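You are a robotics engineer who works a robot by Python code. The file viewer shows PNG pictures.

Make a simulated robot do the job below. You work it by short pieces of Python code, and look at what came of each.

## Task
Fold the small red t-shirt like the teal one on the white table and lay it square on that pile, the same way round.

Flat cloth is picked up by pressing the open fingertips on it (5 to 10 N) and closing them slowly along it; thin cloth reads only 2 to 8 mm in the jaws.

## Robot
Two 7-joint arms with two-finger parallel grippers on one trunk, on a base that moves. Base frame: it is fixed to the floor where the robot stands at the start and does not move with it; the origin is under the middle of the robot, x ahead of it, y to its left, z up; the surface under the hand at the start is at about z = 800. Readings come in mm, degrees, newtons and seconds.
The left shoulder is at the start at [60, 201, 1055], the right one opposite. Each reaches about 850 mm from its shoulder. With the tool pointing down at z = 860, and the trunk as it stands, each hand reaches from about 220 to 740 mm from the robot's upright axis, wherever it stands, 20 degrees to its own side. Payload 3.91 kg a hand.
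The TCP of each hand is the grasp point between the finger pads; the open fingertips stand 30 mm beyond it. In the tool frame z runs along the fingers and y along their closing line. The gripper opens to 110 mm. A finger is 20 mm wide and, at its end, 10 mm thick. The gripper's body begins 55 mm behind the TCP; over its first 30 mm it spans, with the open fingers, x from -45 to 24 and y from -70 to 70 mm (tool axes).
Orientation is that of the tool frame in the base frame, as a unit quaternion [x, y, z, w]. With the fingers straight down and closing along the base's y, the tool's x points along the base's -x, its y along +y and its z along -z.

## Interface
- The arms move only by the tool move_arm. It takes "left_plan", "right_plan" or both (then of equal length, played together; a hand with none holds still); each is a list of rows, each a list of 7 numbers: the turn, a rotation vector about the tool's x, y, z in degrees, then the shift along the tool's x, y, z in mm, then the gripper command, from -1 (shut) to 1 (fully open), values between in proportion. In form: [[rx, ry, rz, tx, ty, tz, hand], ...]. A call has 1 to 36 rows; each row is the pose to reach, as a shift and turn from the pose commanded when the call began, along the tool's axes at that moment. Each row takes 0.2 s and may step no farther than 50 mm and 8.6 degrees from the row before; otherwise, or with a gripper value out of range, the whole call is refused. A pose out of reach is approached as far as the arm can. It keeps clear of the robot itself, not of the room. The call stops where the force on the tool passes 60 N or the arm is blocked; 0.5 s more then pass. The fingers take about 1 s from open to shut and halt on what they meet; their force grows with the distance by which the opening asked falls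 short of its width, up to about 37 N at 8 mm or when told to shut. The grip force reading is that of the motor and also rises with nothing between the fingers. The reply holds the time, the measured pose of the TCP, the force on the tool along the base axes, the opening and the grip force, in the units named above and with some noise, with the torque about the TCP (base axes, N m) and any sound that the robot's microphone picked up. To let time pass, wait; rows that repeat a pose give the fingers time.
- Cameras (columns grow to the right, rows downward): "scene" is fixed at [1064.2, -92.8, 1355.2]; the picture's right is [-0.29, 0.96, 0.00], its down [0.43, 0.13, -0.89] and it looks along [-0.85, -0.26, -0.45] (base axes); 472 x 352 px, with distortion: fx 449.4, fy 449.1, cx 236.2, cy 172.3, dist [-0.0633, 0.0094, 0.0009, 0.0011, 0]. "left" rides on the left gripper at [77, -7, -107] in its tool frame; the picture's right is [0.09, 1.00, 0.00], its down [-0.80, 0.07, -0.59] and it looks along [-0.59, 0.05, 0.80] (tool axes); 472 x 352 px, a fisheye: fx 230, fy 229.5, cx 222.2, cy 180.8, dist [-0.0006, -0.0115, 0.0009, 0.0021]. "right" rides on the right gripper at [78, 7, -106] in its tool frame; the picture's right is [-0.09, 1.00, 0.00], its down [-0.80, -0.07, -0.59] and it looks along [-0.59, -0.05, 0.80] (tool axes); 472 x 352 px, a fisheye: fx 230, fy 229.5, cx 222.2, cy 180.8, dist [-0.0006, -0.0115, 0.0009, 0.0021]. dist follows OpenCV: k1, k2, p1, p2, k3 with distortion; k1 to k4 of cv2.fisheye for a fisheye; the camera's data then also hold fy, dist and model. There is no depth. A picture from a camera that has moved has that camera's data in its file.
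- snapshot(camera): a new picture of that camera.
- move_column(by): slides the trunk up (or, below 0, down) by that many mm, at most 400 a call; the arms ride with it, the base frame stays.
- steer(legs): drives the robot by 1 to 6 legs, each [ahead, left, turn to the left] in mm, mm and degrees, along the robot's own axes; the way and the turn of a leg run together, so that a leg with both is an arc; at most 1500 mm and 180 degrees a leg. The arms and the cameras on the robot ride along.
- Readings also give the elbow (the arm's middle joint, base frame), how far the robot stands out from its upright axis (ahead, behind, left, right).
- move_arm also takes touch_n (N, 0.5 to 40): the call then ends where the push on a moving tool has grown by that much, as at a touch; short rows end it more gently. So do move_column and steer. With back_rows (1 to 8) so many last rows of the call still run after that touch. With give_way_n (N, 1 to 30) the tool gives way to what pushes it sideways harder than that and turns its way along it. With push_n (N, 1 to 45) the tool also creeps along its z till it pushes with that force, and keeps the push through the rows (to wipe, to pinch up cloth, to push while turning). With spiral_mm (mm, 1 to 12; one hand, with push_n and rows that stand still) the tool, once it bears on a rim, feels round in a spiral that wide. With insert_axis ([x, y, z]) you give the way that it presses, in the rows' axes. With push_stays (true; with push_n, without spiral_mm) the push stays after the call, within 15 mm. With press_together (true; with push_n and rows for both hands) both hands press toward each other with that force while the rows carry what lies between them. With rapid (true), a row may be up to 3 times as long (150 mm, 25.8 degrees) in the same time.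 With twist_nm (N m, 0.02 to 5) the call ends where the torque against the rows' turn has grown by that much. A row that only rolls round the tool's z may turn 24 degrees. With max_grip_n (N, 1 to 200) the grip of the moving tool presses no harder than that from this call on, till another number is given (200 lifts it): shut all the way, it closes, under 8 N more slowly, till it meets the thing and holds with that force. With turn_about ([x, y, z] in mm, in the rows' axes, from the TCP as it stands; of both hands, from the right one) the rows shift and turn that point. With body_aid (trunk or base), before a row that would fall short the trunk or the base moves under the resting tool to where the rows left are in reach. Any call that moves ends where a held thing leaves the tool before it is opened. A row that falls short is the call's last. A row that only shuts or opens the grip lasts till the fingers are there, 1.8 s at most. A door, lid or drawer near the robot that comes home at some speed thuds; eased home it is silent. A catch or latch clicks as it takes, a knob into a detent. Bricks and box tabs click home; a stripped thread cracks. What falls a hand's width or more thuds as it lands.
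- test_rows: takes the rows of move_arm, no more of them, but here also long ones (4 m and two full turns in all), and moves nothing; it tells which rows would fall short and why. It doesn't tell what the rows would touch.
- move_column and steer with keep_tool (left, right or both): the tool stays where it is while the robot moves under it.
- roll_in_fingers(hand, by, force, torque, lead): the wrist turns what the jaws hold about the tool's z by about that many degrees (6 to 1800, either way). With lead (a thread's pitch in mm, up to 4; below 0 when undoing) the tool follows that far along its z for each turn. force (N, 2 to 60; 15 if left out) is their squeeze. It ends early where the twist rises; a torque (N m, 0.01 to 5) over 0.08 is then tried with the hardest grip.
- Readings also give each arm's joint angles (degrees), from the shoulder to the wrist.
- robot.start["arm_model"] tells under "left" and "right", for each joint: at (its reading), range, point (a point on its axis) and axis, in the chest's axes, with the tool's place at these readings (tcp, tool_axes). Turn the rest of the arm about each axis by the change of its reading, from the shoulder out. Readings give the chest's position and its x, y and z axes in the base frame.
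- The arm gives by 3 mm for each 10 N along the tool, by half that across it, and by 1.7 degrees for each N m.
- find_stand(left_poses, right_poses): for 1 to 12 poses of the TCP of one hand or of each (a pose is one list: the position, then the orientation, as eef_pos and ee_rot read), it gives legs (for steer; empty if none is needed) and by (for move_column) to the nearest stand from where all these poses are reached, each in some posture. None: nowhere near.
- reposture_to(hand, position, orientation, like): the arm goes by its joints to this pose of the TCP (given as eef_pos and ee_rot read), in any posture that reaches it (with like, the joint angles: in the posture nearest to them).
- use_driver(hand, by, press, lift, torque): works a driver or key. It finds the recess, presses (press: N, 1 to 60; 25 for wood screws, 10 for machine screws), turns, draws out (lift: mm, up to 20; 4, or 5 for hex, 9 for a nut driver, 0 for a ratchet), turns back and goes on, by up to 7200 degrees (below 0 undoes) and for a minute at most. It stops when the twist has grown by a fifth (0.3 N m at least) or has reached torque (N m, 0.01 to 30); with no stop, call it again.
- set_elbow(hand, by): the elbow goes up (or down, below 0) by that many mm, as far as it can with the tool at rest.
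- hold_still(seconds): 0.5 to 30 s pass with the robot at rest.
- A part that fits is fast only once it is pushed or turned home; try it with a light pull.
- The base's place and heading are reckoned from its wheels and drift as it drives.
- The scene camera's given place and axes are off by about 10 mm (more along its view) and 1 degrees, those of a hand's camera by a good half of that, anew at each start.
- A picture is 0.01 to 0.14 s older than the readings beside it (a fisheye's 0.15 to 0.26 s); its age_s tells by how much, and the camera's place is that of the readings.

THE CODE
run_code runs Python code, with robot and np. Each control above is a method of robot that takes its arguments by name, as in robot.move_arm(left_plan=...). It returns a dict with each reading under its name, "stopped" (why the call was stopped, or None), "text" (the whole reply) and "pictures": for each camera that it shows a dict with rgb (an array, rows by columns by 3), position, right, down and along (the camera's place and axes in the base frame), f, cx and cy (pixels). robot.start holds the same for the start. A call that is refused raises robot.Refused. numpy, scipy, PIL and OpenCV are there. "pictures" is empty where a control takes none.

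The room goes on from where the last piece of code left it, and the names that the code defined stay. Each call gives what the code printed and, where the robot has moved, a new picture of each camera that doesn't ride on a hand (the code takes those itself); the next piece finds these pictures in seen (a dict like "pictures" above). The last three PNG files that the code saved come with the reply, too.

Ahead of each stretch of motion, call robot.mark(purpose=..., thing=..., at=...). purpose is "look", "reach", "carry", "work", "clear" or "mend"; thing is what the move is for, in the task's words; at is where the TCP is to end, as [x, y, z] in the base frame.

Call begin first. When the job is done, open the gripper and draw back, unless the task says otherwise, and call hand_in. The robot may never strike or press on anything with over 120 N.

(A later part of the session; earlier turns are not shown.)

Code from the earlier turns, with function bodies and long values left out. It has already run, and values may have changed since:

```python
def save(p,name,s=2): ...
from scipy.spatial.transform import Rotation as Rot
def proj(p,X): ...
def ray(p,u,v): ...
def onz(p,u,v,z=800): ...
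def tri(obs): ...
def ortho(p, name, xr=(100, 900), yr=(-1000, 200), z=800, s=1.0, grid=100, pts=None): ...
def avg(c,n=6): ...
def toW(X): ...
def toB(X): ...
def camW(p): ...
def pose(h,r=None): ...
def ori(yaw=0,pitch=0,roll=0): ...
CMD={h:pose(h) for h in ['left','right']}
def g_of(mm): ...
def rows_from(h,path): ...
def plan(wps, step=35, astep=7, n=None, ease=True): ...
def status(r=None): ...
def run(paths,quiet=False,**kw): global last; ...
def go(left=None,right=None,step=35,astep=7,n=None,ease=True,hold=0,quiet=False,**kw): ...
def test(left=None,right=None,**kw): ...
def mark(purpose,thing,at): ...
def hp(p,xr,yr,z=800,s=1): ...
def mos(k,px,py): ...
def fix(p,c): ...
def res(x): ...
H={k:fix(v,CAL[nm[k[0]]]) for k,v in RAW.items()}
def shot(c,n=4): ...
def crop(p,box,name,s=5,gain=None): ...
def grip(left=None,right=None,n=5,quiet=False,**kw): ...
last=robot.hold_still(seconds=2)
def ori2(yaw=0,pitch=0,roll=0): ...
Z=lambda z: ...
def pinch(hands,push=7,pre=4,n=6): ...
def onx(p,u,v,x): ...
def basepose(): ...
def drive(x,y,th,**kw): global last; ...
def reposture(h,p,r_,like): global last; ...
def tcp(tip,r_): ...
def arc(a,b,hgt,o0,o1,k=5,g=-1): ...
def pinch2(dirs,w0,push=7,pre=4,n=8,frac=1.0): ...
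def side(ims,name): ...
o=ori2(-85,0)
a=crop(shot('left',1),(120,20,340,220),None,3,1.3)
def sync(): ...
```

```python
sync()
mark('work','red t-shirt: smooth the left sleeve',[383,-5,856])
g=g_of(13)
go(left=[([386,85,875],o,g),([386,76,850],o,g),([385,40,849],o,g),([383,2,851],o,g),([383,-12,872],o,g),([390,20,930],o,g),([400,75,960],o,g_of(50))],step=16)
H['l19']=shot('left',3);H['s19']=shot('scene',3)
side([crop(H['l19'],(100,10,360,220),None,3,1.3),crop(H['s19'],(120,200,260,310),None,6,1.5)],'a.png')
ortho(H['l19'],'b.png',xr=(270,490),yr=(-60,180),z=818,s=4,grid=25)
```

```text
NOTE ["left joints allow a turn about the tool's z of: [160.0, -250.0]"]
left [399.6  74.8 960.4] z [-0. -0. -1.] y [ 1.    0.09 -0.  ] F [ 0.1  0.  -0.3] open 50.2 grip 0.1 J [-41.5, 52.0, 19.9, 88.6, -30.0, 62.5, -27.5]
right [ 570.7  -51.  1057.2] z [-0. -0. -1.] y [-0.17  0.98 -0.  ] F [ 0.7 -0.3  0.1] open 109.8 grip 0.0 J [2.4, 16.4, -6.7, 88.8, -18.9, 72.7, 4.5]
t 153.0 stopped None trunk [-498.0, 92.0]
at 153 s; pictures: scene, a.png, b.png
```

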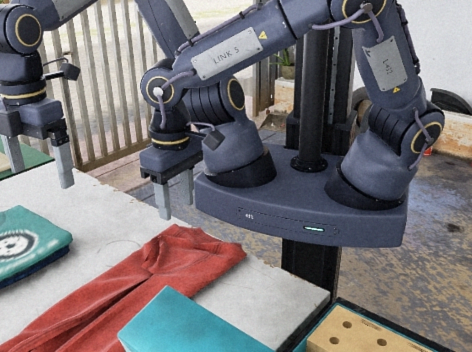

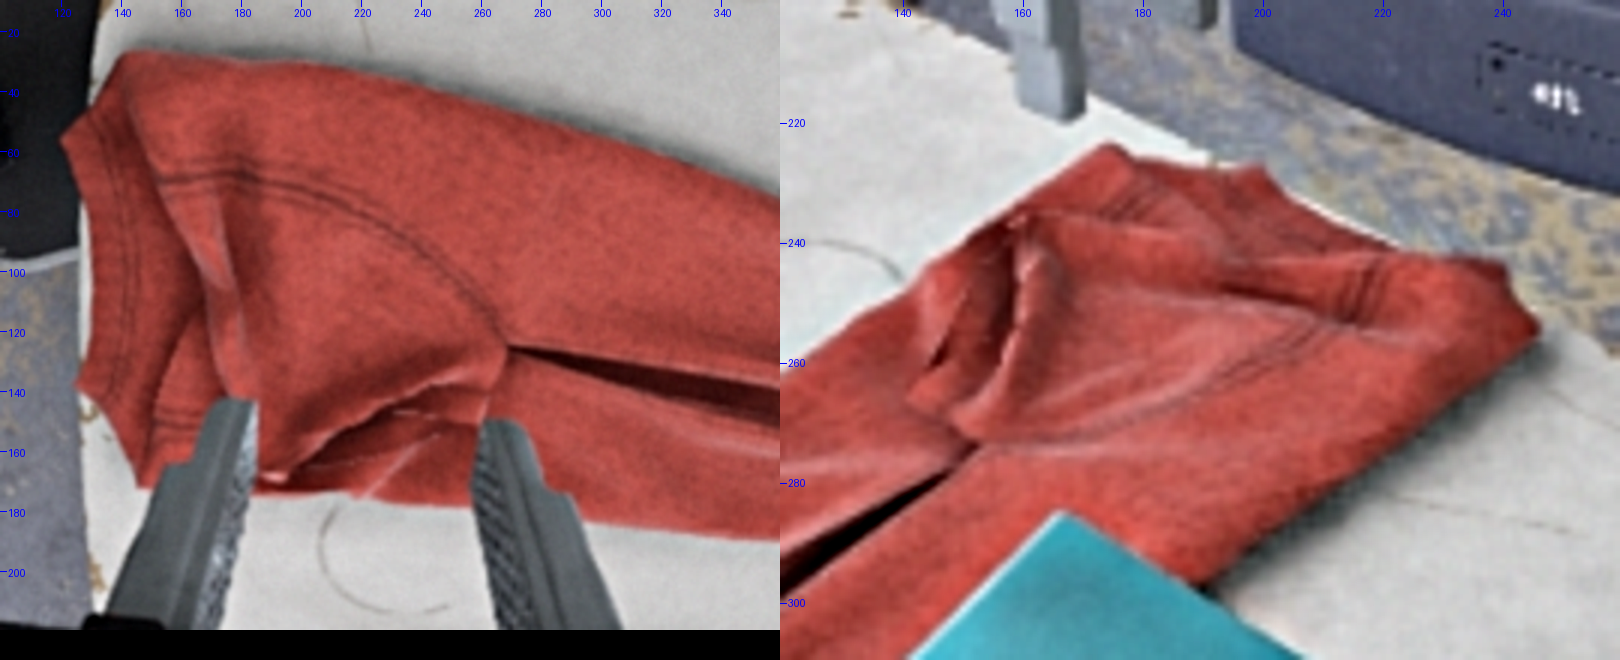

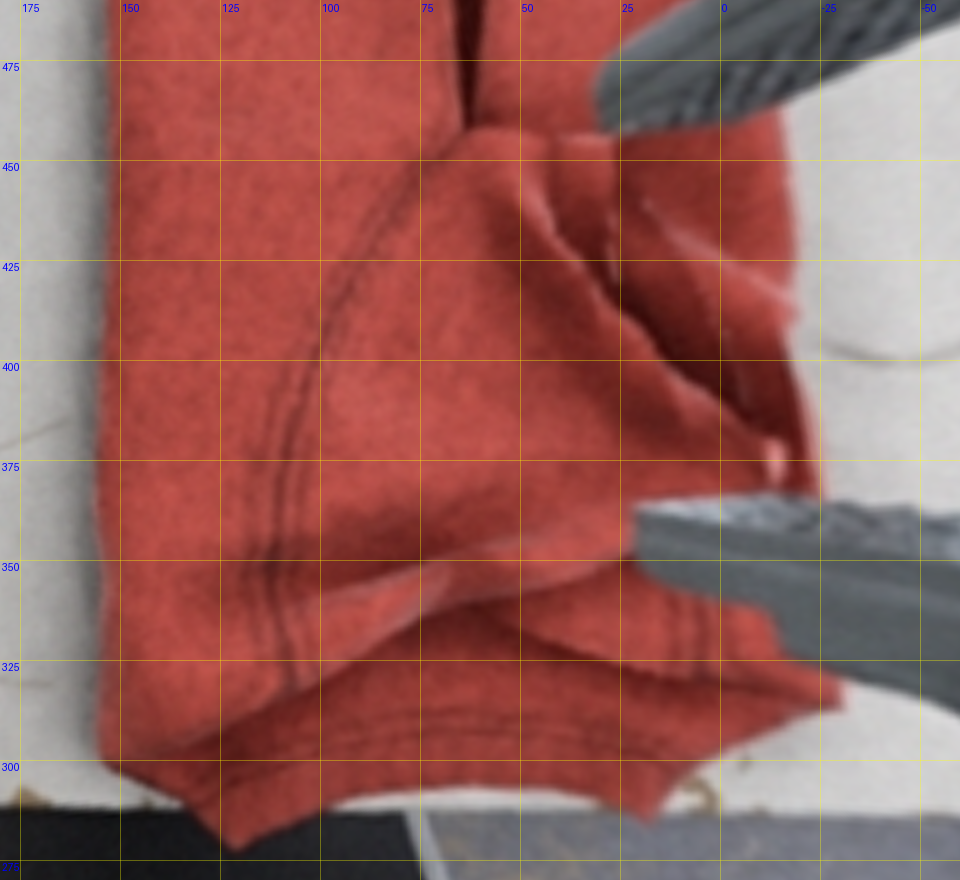

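```python
sync()
def emu(wps,b):
    c=basepose(); R=Rot.from_euler('z',c[2]-b[2],degrees=True)
    return [(R.apply(np.asarray(p,float)-[b[0],b[1],0])+[c[0],c[1],0],R*o,g) for p,o,g in wps]
def T(tip,o,g): return (tcp(tip,o),o,g)
g=g_of(46)
Lh=[T([560,190,980],ori2(-90,0,-5),g),T([735,146,880],ori2(-90,0,-7),g),T([735,146,803],ori2(-90,0,-7),g),T([745,152,825],ori2(-90,12,-8),-1),T([660,150,950],ori2(-90,5,-8),-1),T([530,148,990],ori2(-90,0,-8),-1),T([420,146,920],ori2(-90,0,-8),-1),T([362,144,822],ori2(-90,10,-8),-1)]
Rh=[T([580,-90,980],ori2(60,0,5),g),T([735,18,880],ori2(90,0,7),g),T([735,18,803],ori2(90,0,7),g),T([745,0,825],ori2(90,12,8),-1),T([660,-2,950],ori2(90,5,8),-1),T([530,-4,990],ori2(90,0,8),-1),T([420,-6,920],ori2(90,0,8),-1),T([362,-8,822],ori2(90,10,8),-1)]
for b in [(60,75,0),(72,75,0)]:
    print(b); test(left=emu(Lh,b),right=emu(Rh,b))
```

```text
(60, 75, 0)
37 rows; every row is in reach
(72, 75, 0)
37 rows; every row is in reach
at 153 s; pictures: scene
```

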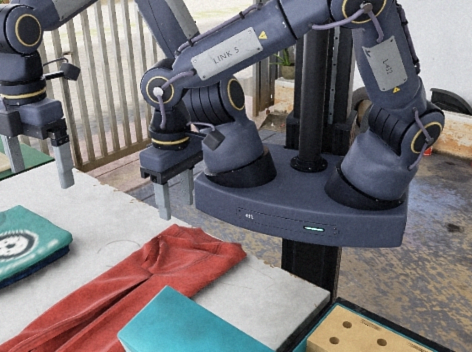

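```python
mark('reach','red t-shirt hem corners',[700,150,930])
drive(62,76,0)
Lw=[([540,120,1000],ori2(-95,0,-3),g),([690,165,945],ori2(-90,0,-7),g)]
Rw=[([600,-160,1030],ori2(40,0,2),g_of(70)),([690,-5,945],ori2(90,0,7),g)]
test(left=Lw,right=Rw)
go(left=Lw,right=Rw,astep=8)
H['l20']=shot('left',3);H['r20']=shot('right',3)
side([ortho(H[k],None,xr=(560,800),yr=(-50,220),z=808,s=3,grid=25) for k in ('l20','r20')],'a.png')
side([crop(H[k],(0,0,472,260),None,2) for k in ('l20','r20')],'b.png')
```

```text
base [65.8 74.9  0.1] None ['stands out: [500.0, 290.0, 300.0, 410.0]']
16 rows; every row is in reach
NOTE ["left joints allow a turn about the tool's z of: [110.0, -270.0]", "right joints allow a turn about the tool's z of: [260.0, -110.0]"]
left [690.2 165.2 945.8] z [ 0.   -0.12 -0.99] y [ 1. -0.  0.] F [-0.1  0.1  0.1] open 47.1 grip 0.1 J [-5.3, 58.3, 14.5, 54.9, -26.4, 72.5, -67.8]
right [690.   -5.2 945.1] z [ 0.    0.12 -0.99] y [-1. -0. -0.] F [ 0.6 -0.5  0.2] open 44.8 grip 0.1 J [-5.7, 58.8, 15.0, 54.7, -26.8, 72.5, -66.9]
t 159.3 stopped None trunk [-498.0, 92.0]
at 159 s; pictures: scene, a.png, b.png
```

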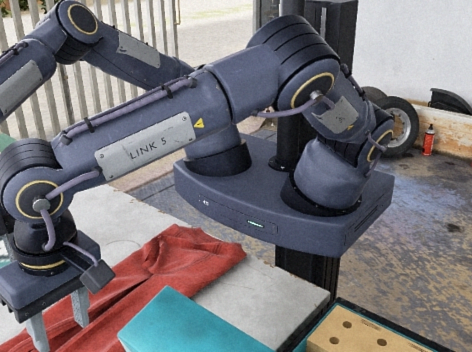

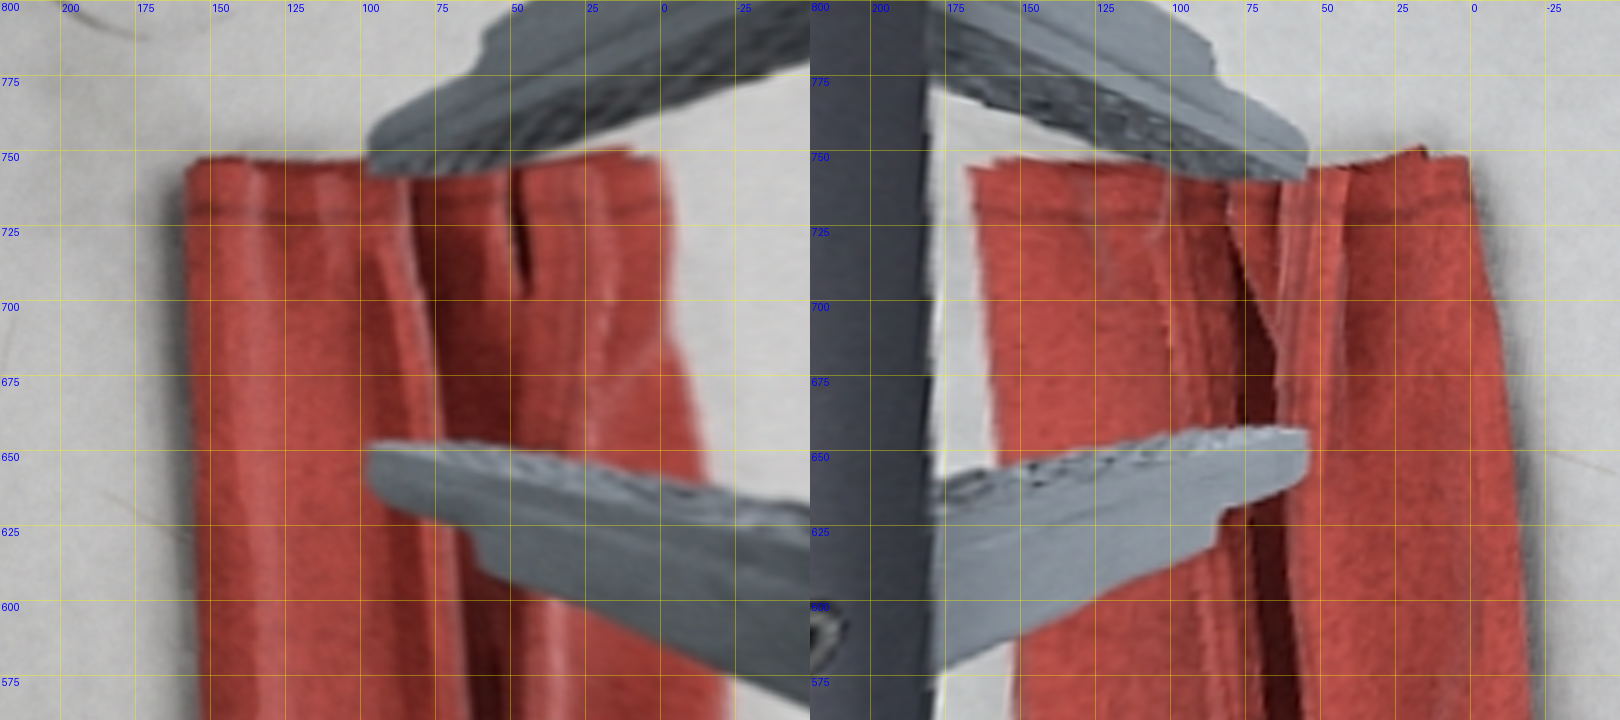

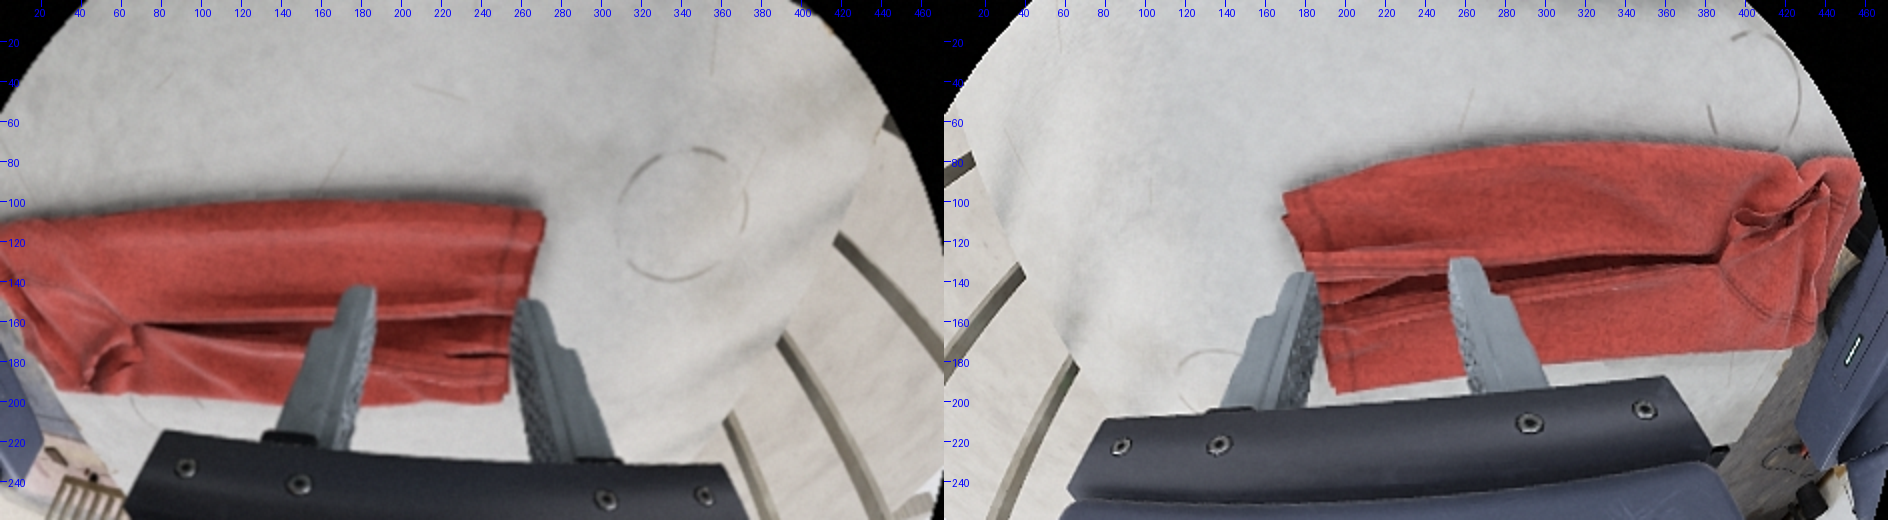

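```python
sync()
g=g_of(48)
oL=ori2(-90,0,-7);oR=ori2(90,0,7)
Lw=[T([734,141,850],oL,g),T([736,139,810],oL,g)];Rw=[T([734,19,850],oR,g),T([736,21,810],oR,g)]
test(left=Lw,right=Rw)
mark('reach','red t-shirt hem corners',Lw[-1][0])
go(left=Lw,right=Rw,step=24)
a=[crop(shot(k,1),(60,30,400,260),None,2) for k in ('left','right')]
pinch2({'left':[-1,0,0],'right':[-1,0,0]},48,push=8,pre=5)
side(a,'a.png');side([crop(shot(k,1),(60,30,400,260),None,2) for k in ('left','right')],'b.png')
```

```text
5 rows; every row is in reach
NOTE ["left joints allow a turn about the tool's z of: [100.0, -260.0]", "right joints allow a turn about the tool's z of: [260.0, -100.0]"]
left [735.9 142.7 839.9] z [ 0.   -0.12 -0.99] y [ 1. -0.  0.] F [-0.1 -0.2 -0.1] open 47.1 grip 0.0 J [-5.6, 77.2, 13.0, 36.3, -27.2, 70.8, -71.5]
right [736.2  17.4 839.6] z [-0.    0.12 -0.99] y [-1.    0.01  0.  ] F [ 0.4 -0.6  0.3] open 47.9 grip 0.1 J [-6.1, 78.0, 13.4, 35.2, -27.5, 71.4, -70.6]
t 161.1 stopped None trunk [-498.0, 92.0]
NOTE ["left joints allow a turn about the tool's z of: [110.0, -260.0]", "right joints allow a turn about the tool's z of: [260.0, -110.0]"]
left [714.8 141.5 834.5] z [ 0.   -0.12 -0.99] y [1. 0. 0.] F [ 2.2 -0.1  7.3] open 5.7 grip 8.0 J [-5.0, 73.2, 12.4, 46.3, -27.5, 65.3, -68.5]
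right [715.6  18.7 833.4] z [ 0.    0.12 -0.99] y [-1.  0. -0.] F [ 2.7 -0.6  8.3] open 6.8 grip 5.4 J [-5.4, 74.1, 12.9, 45.2, -27.9, 65.9, -68.0]
t 164.6 stopped None trunk [-498.0, 92.0]
at 165 s; pictures: scene, a.png, b.png
```

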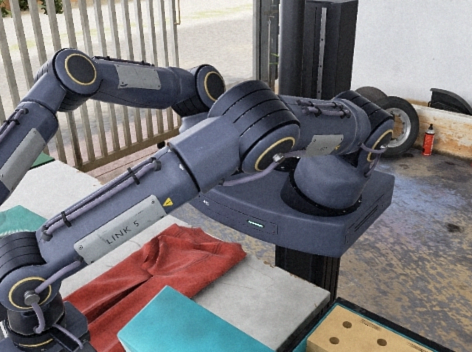

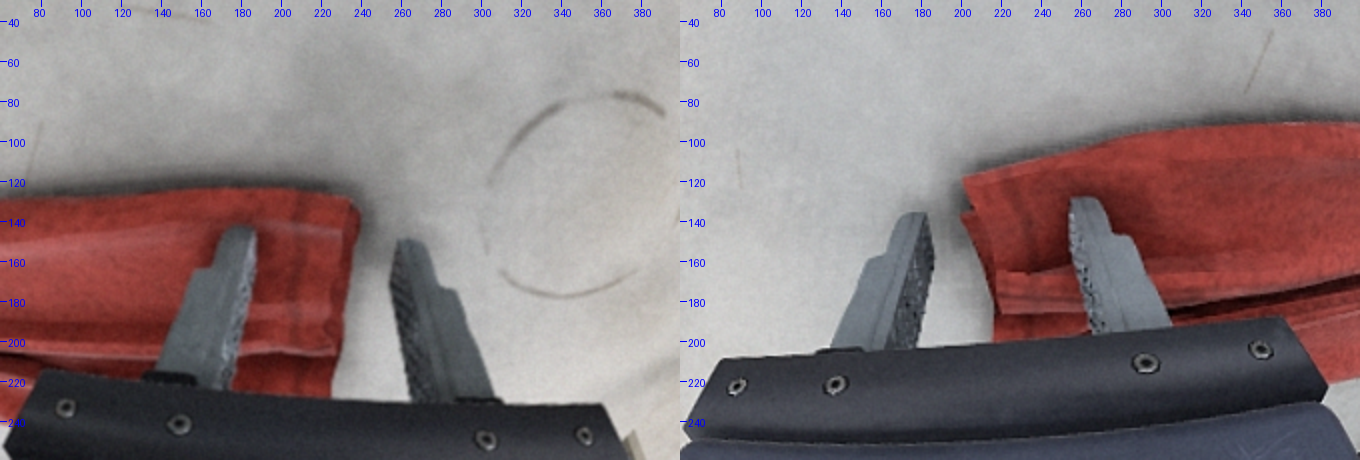

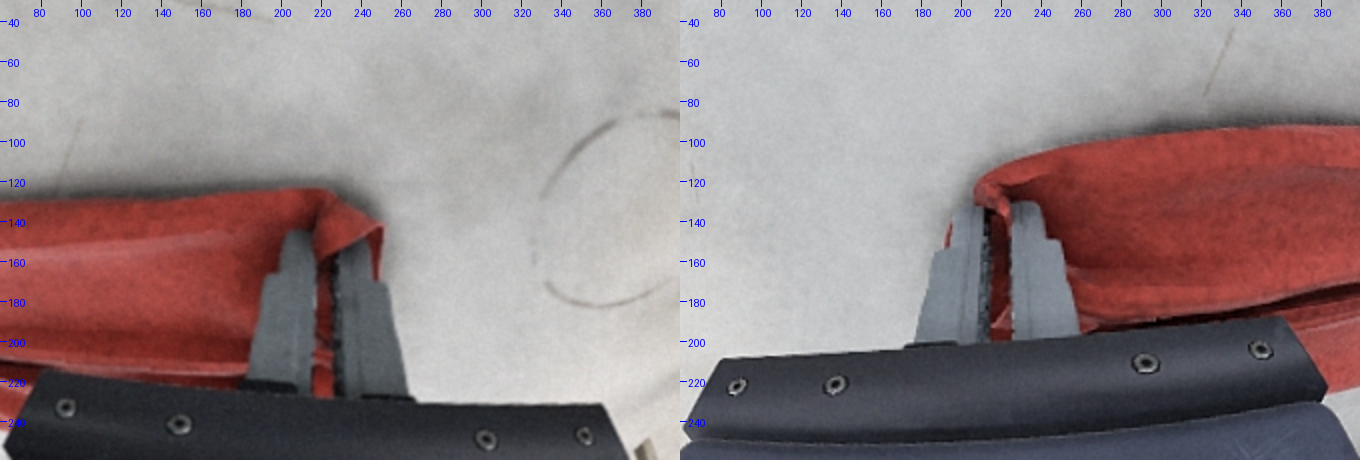

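```python
Lw=[T([720,139,822],ori2(-90,5,-7),-1),T([742,141,836],ori2(-90,12,-7),-1)]
Rw=[T([720,16,822],ori2(90,5,7),-1),T([742,2,836],ori2(90,12,7),-1)]
test(left=Lw,right=Rw)
mark('work','red t-shirt: fold the hem up to the shoulders',Lw[-1][0])
go(left=Lw,right=Rw,n=6)
H['l21']=shot('left',2);H['r21']=shot('right',2);H['s21']=shot('scene',2)
side([crop(H[k],(0,30,400,260),None,2) for k in ('l21','r21')],'a.png')
side([ortho(H[k],None,xr=(270,800),yr=(-80,240),z=810,s=1.6,grid=50) for k in ('s21','l21','r21')],'b.png')
```

```text
2 rows; every row is in reach
NOTE ["left joints allow a turn about the tool's z of: [110.0, -270.0]", "right joints allow a turn about the tool's z of: [270.0, -110.0]"]
left [734.3 144.  860.2] z [ 0.2  -0.12 -0.97] y [ 0.98 -0.    0.2 ] F [-0.4 -0.2 -0.3] open 5.3 grip 5.9 J [-5.7, 66.9, 10.7, 55.4, -31.1, 52.1, -65.8]
right [733.6  -1.6 861.4] z [ 0.2   0.12 -0.97] y [-0.98  0.   -0.2 ] F [0.1 0.4 0.5] open 4.2 grip 37.4 J [-4.6, 65.9, 11.0, 56.6, -31.7, 51.7, -65.8]
t 166.3 stopped None trunk [-498.0, 92.0]
at 166 s; pictures: scene, a.png, b.png
```

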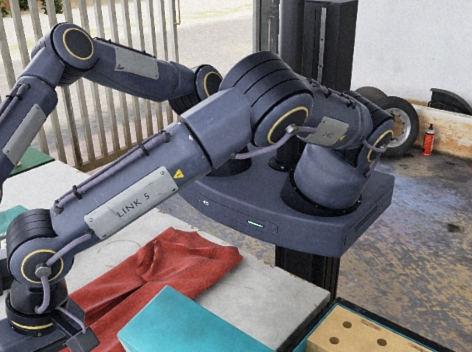

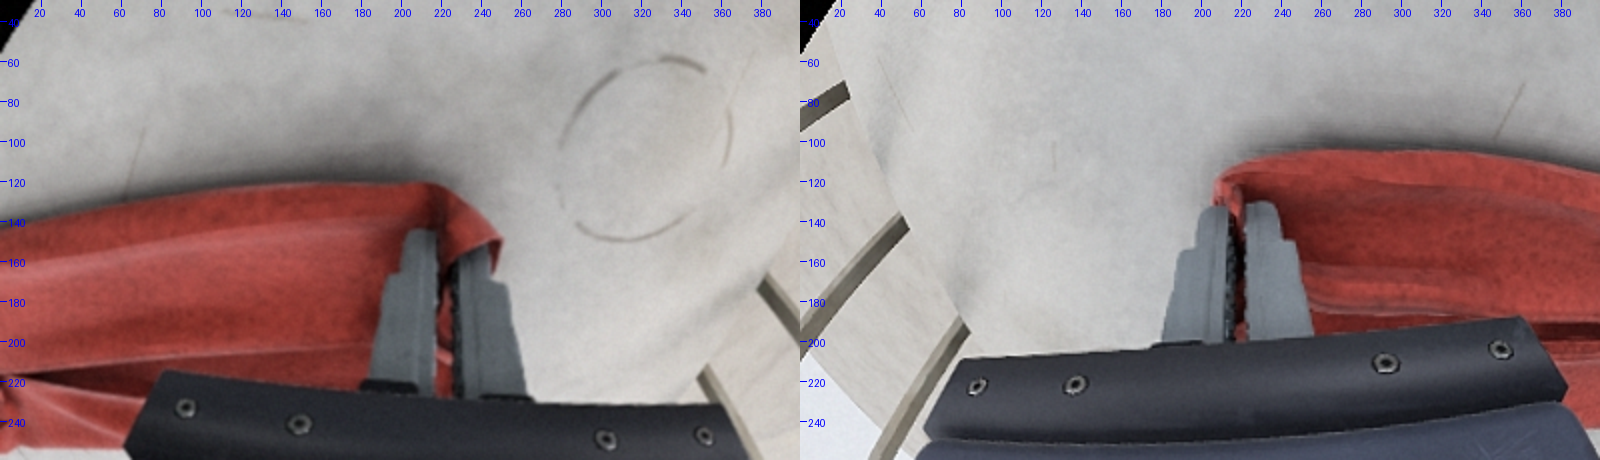

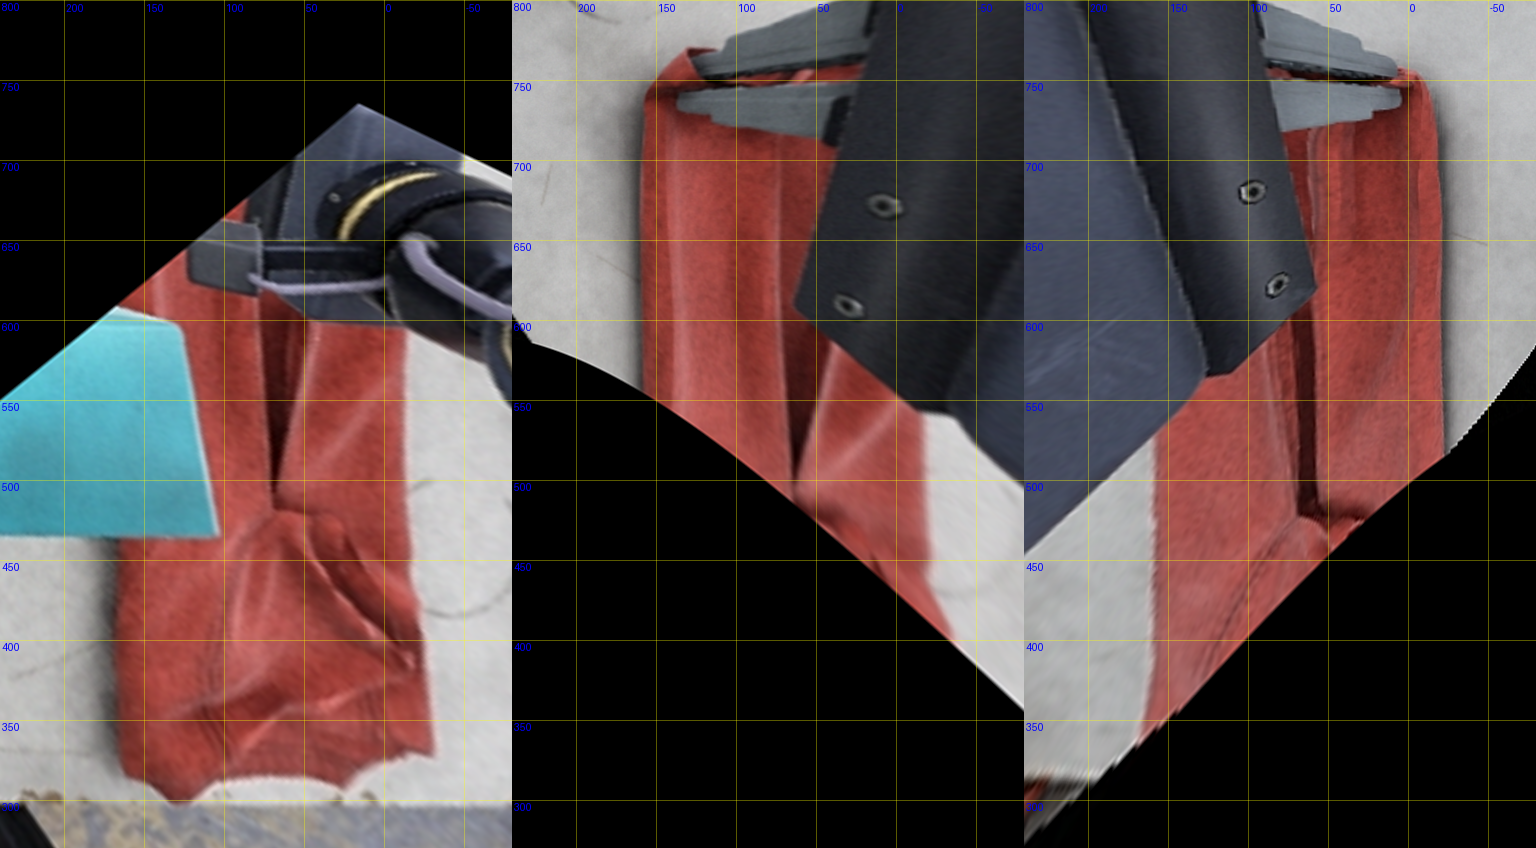

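```python
sync()
pts=[(762,842,16),(735,898,14),(652,958,10),(560,975,6),(470,945,3),(402,882,0),(368,838,0)]
Lw=[T([x_,141-2*i/6,z_],ori2(-90,p_,-7),-1) for i,(x_,z_,p_) in enumerate(pts)]
Rw=[T([x_+(2 if i>4 else 0),0-4*i/6,z_],ori2(90,p_,7),-1) for i,(x_,z_,p_) in enumerate(pts)]
test(left=Lw,right=Rw)
mark('work','red t-shirt: fold the hem up to the shoulders',Lw[-1][0])
go(left=Lw,right=Rw,step=24,hold=1)
H['l22']=shot('left',2);H['r22']=shot('right',2);H['s22']=shot('scene',2)
side([crop(H[k],(40,0,440,260),None,2) for k in ('l22','r22')],'a.png')
side([ortho(H[k],None,xr=(260,620),yr=(-80,240),z=812,s=2,grid=50) for k in ('s22','l22','r22')],'b.png')
crop(H['s22'],(60,170,300,340),'c.png',5,1.5)
```

```text
16 rows; every row is in reach
NOTE ["left joints allow a turn about the tool's z of: [170.0, -300.0]", "right joints allow a turn about the tool's z of: [300.0, -170.0]"]
left [368.4 143.2 867.3] z [ 0.   -0.12 -0.99] y [1. 0. 0.] F [0.  0.  0.1] open 4.9 grip 5.7 J [-20.6, 33.9, 4.4, 131.8, -37.5, 24.5, -30.0]
right [369.5  -8.2 867.9] z [ 0.    0.12 -0.99] y [-1. -0. -0.] F [ 0.8 -0.4  0.5] open 3.8 grip 36.8 J [-16.8, 32.0, 4.8, 133.1, -38.4, 24.4, -32.9]
t 171.4 stopped None trunk [-498.0, 92.0]
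at 172 s; pictures: scene, a.png, b.png, c.png
```

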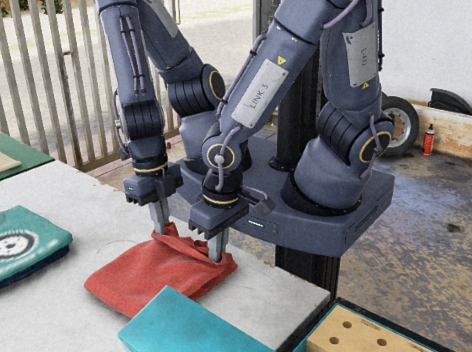

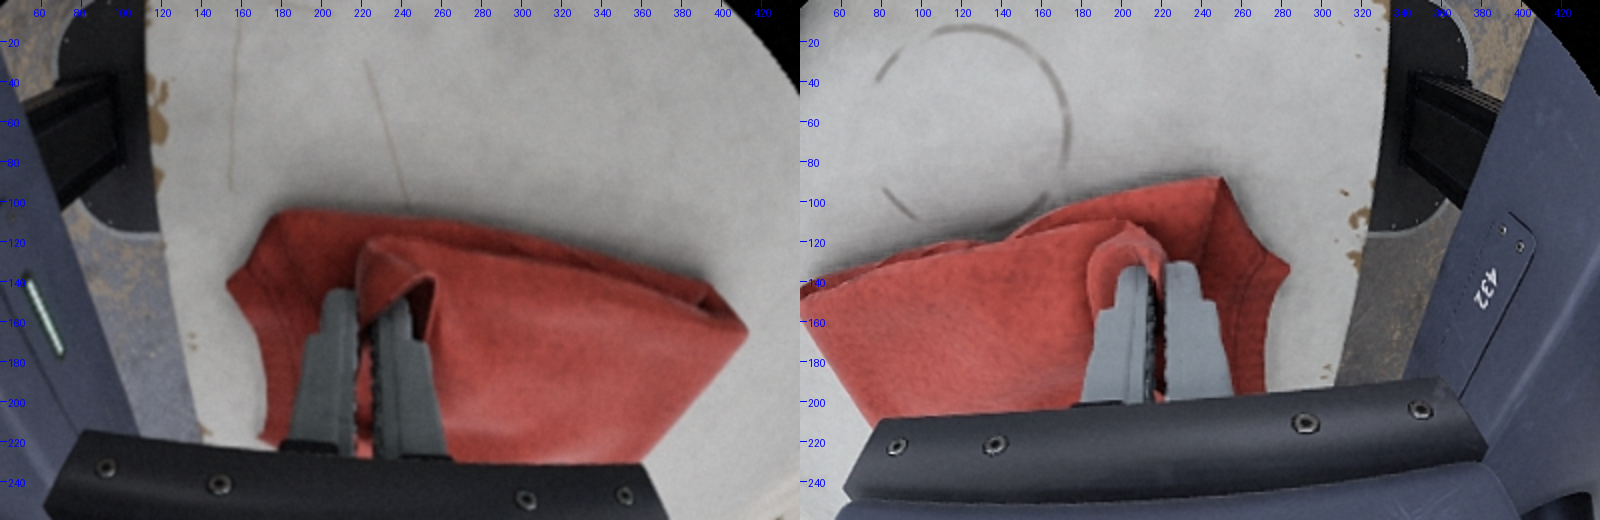

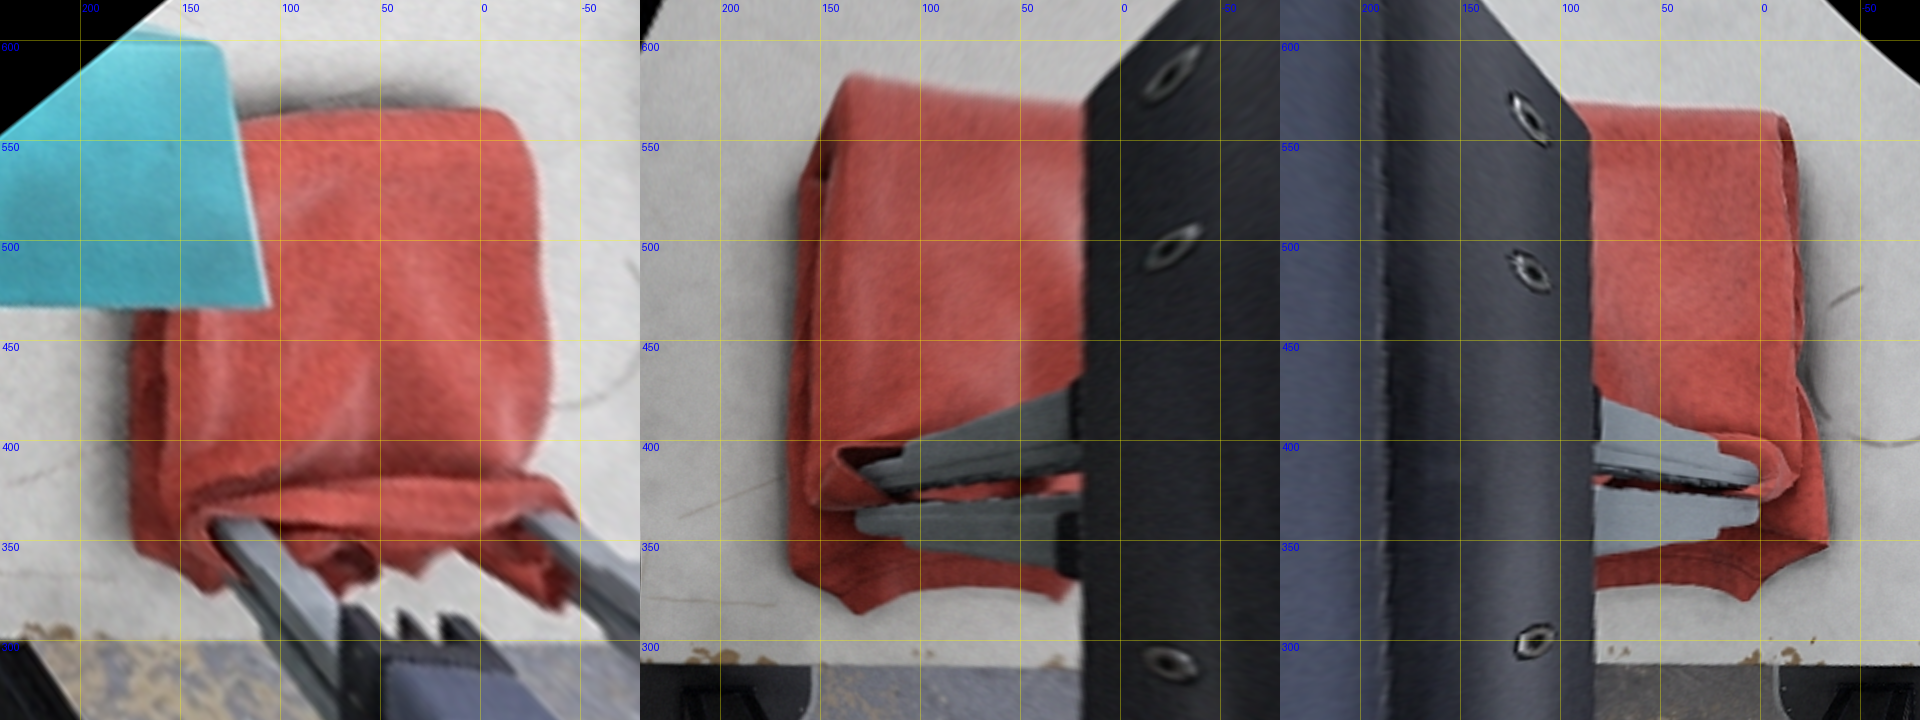

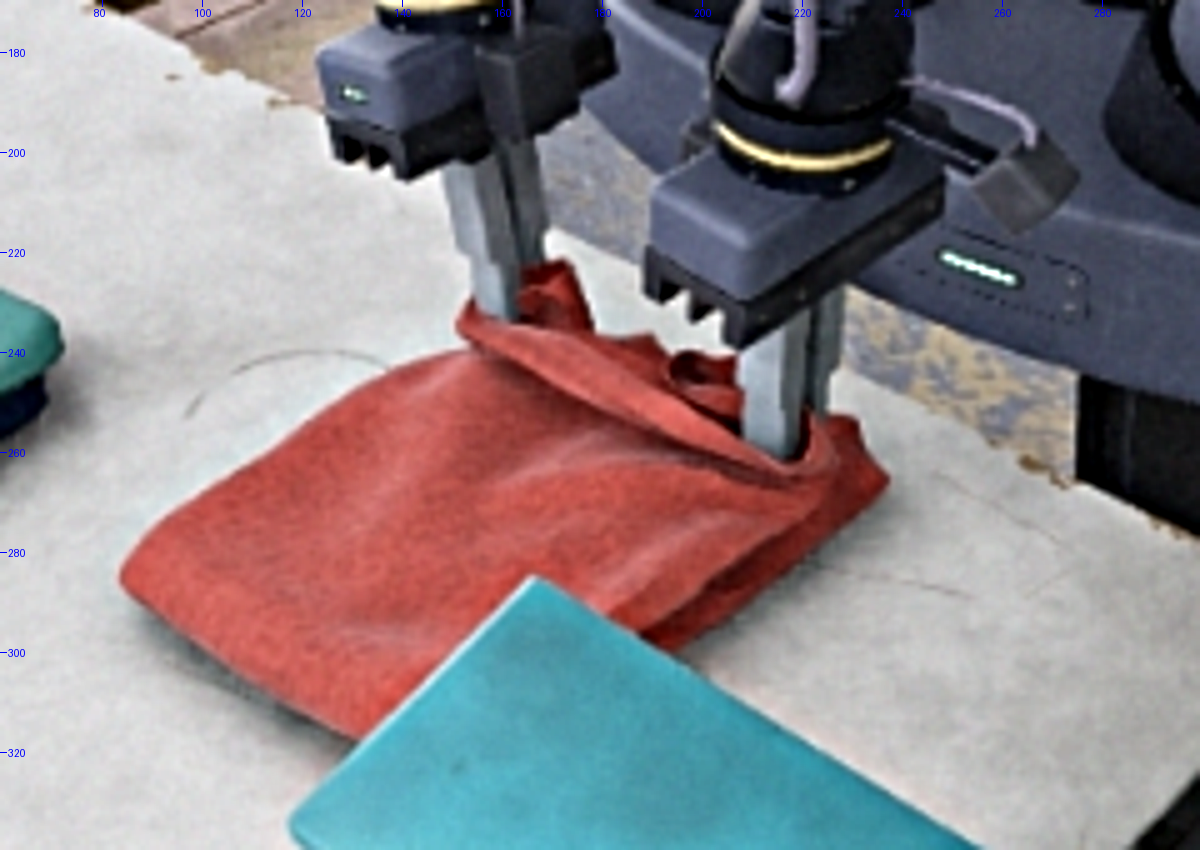

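```python
oL=ori2(-90,0,-7);oR=ori2(90,0,7)
go(left=[T([364,143,822],oL,-1)],right=[T([368,-8,822],oR,-1)],n=3,quiet=True)
mark('clear','red t-shirt hem',[375,150,915])
g=g_of(26)
go(left=[(None,None,g)],right=[(None,None,g)],n=1,quiet=True)
go(left=[T([358,143,845],oL,g),T([375,148,885],oL,g_of(48))],right=[T([362,-8,845],oR,g),T([375,-13,885],oR,g_of(48))],step=18)
def look3(tag,xr=(260,620),yr=(-80,240),z=815,box=(60,170,300,340)):
    for c in ('left','right','scene'): H[c[0]+tag]=shot(c,2)
    side([crop(H[k+tag],(40,0,440,260),None,2) for k in 'lr'],'a.png')
    side([ortho(H[k+tag],None,xr=xr,yr=yr,z=z,s=2,grid=50) for k in 'slr'],'b.png')
    crop(H['s'+tag],box,'c.png',5,1.5)
look3('23')
```

```text
NOTE ["left joints allow a turn about the tool's z of: [170.0, -300.0]", "right joints allow a turn about the tool's z of: [310.0, -170.0]"]
NOTE ["left joints allow a turn about the tool's z of: [170.0, -300.0]", "right joints allow a turn about the tool's z of: [310.0, -170.0]"]
NOTE ["left joints allow a turn about the tool's z of: [170.0, -300.0]", "right joints allow a turn about the tool's z of: [300.0, -160.0]"]
left [375.  152.  914.4] z [ 0.   -0.12 -0.99] y [1. 0. 0.] F [ 0.1 -0.1  0. ] open 47.9 grip 0.0 J [-15.8, 25.0, 11.0, 129.8, -29.7, 35.3, -38.1]
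right [376.  -17.1 913.3] z [-0.    0.12 -0.99] y [-1. -0. -0.] F [ 0.5 -0.1  0.4] open 47.9 grip 0.0 J [-11.7, 23.3, 11.6, 131.0, -30.0, 34.9, -41.5]
t 177.5 stopped None trunk [-498.0, 92.0]
at 177 s; pictures: scene, a.png, b.png, c.png
```

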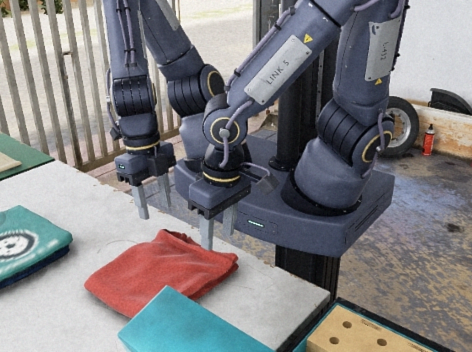

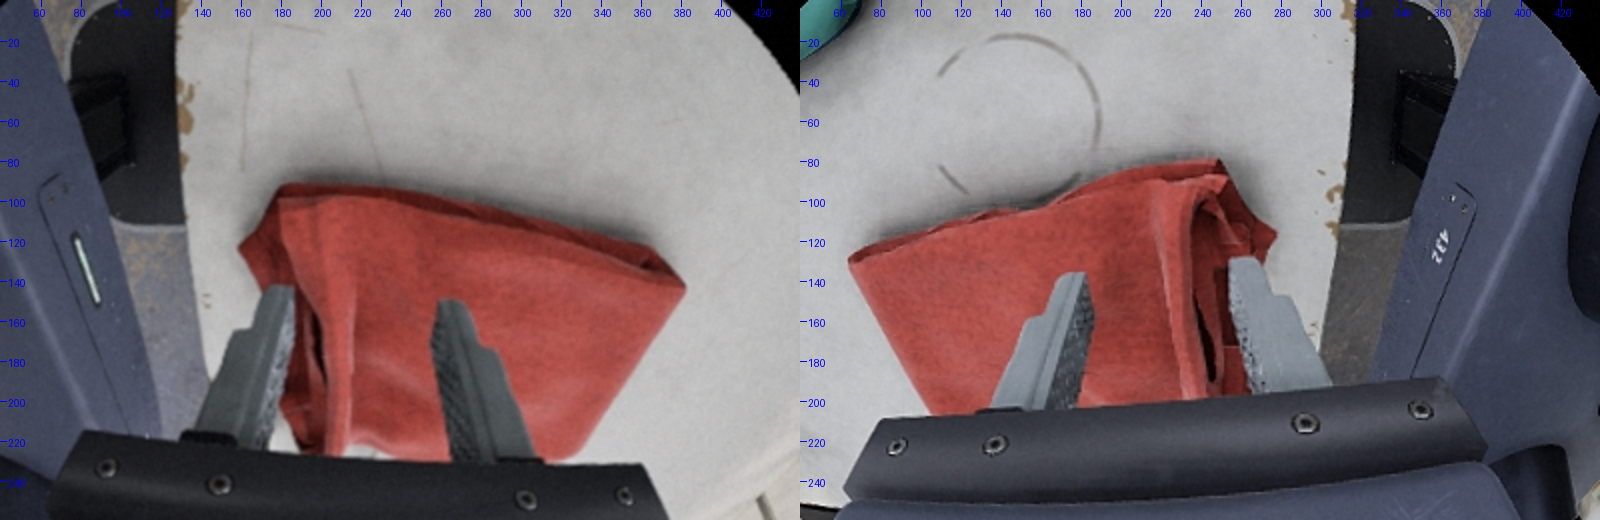

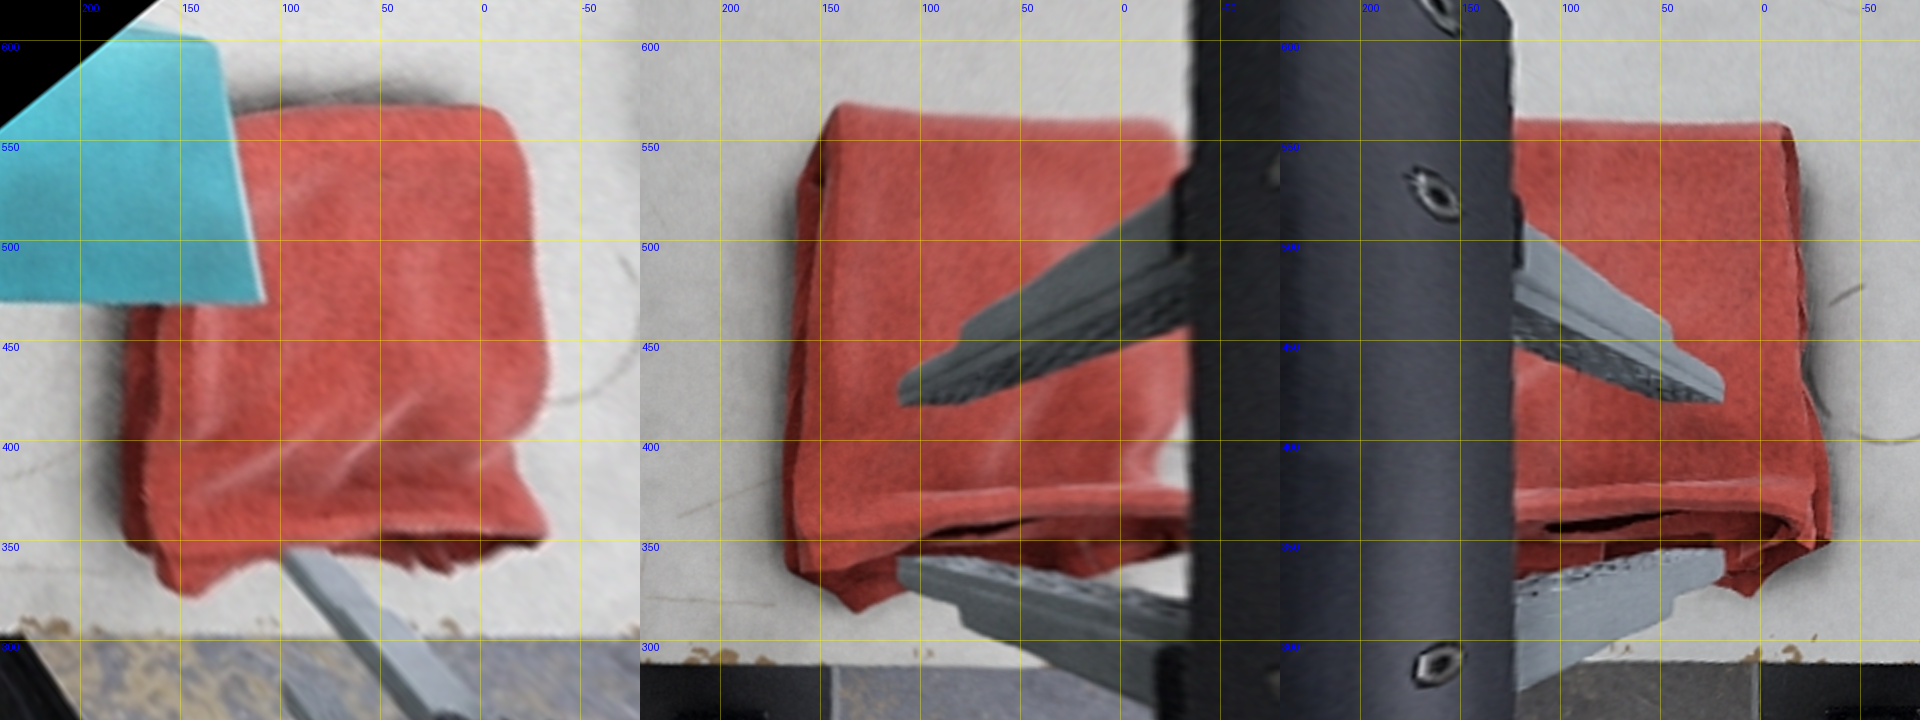

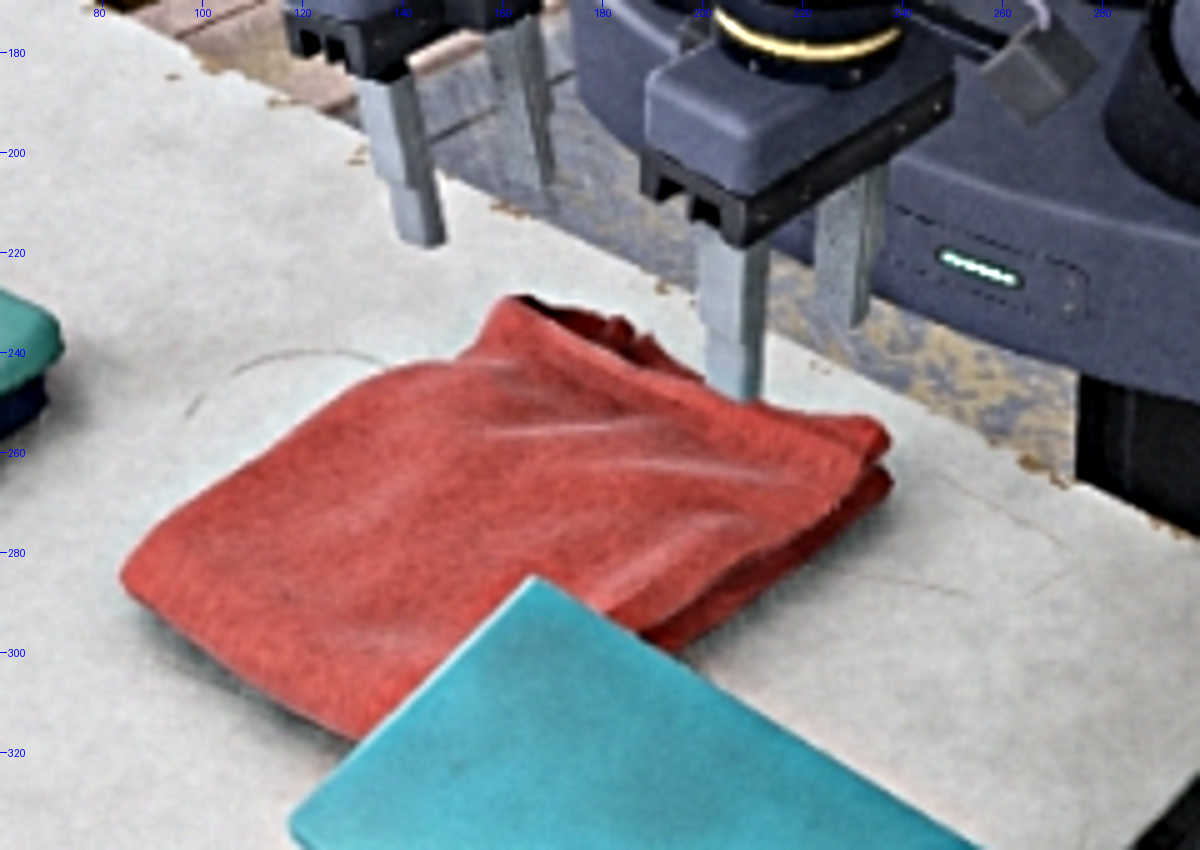

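```python
mark('reach','folded red t-shirt, collar end',[340,145,842])
drive(5,70,0,keep_tool='both')
sync()
oL=ori2(-90,7,-6);oR=ori2(90,7,6);g=g_of(62)
Lw=[T([348,143,850],oL,g),T([344,141,816],oL,g)];Rw=[T([360,-10,850],oR,g),T([357,-7,816],oR,g)]
test(left=Lw,right=Rw)
go(left=Lw,right=Rw,step=18)
look3('24')
```

```text
base [ 2.2 72.8  0. ] None ['stands out: [430.0, 290.0, 340.0, 350.0]']
4 rows; every row is in reach
NOTE ["left joints allow a turn about the tool's z of: [170.0, -310.0]", "right joints allow a turn about the tool's z of: [310.0, -170.0]"]
left [339.4 144.5 845.8] z [ 0.12 -0.11 -0.99] y [0.99 0.   0.12] F [-0.2  0.1 -0.3] open 62.7 grip 0.0 J [-28.4, 38.5, -7.5, 131.1, -49.8, 14.3, -20.2]
right [352.5 -10.7 845.8] z [ 0.12  0.1  -0.99] y [-0.99 -0.   -0.12] F [ 0.2 -0.2  0.4] open 63.1 grip 0.1 J [-24.3, 38.2, -5.8, 129.5, -49.6, 15.9, -23.8]
t 181.1 stopped None trunk [-498.0, 92.0]
at 181 s; pictures: scene, a.png, b.png, c.png
```

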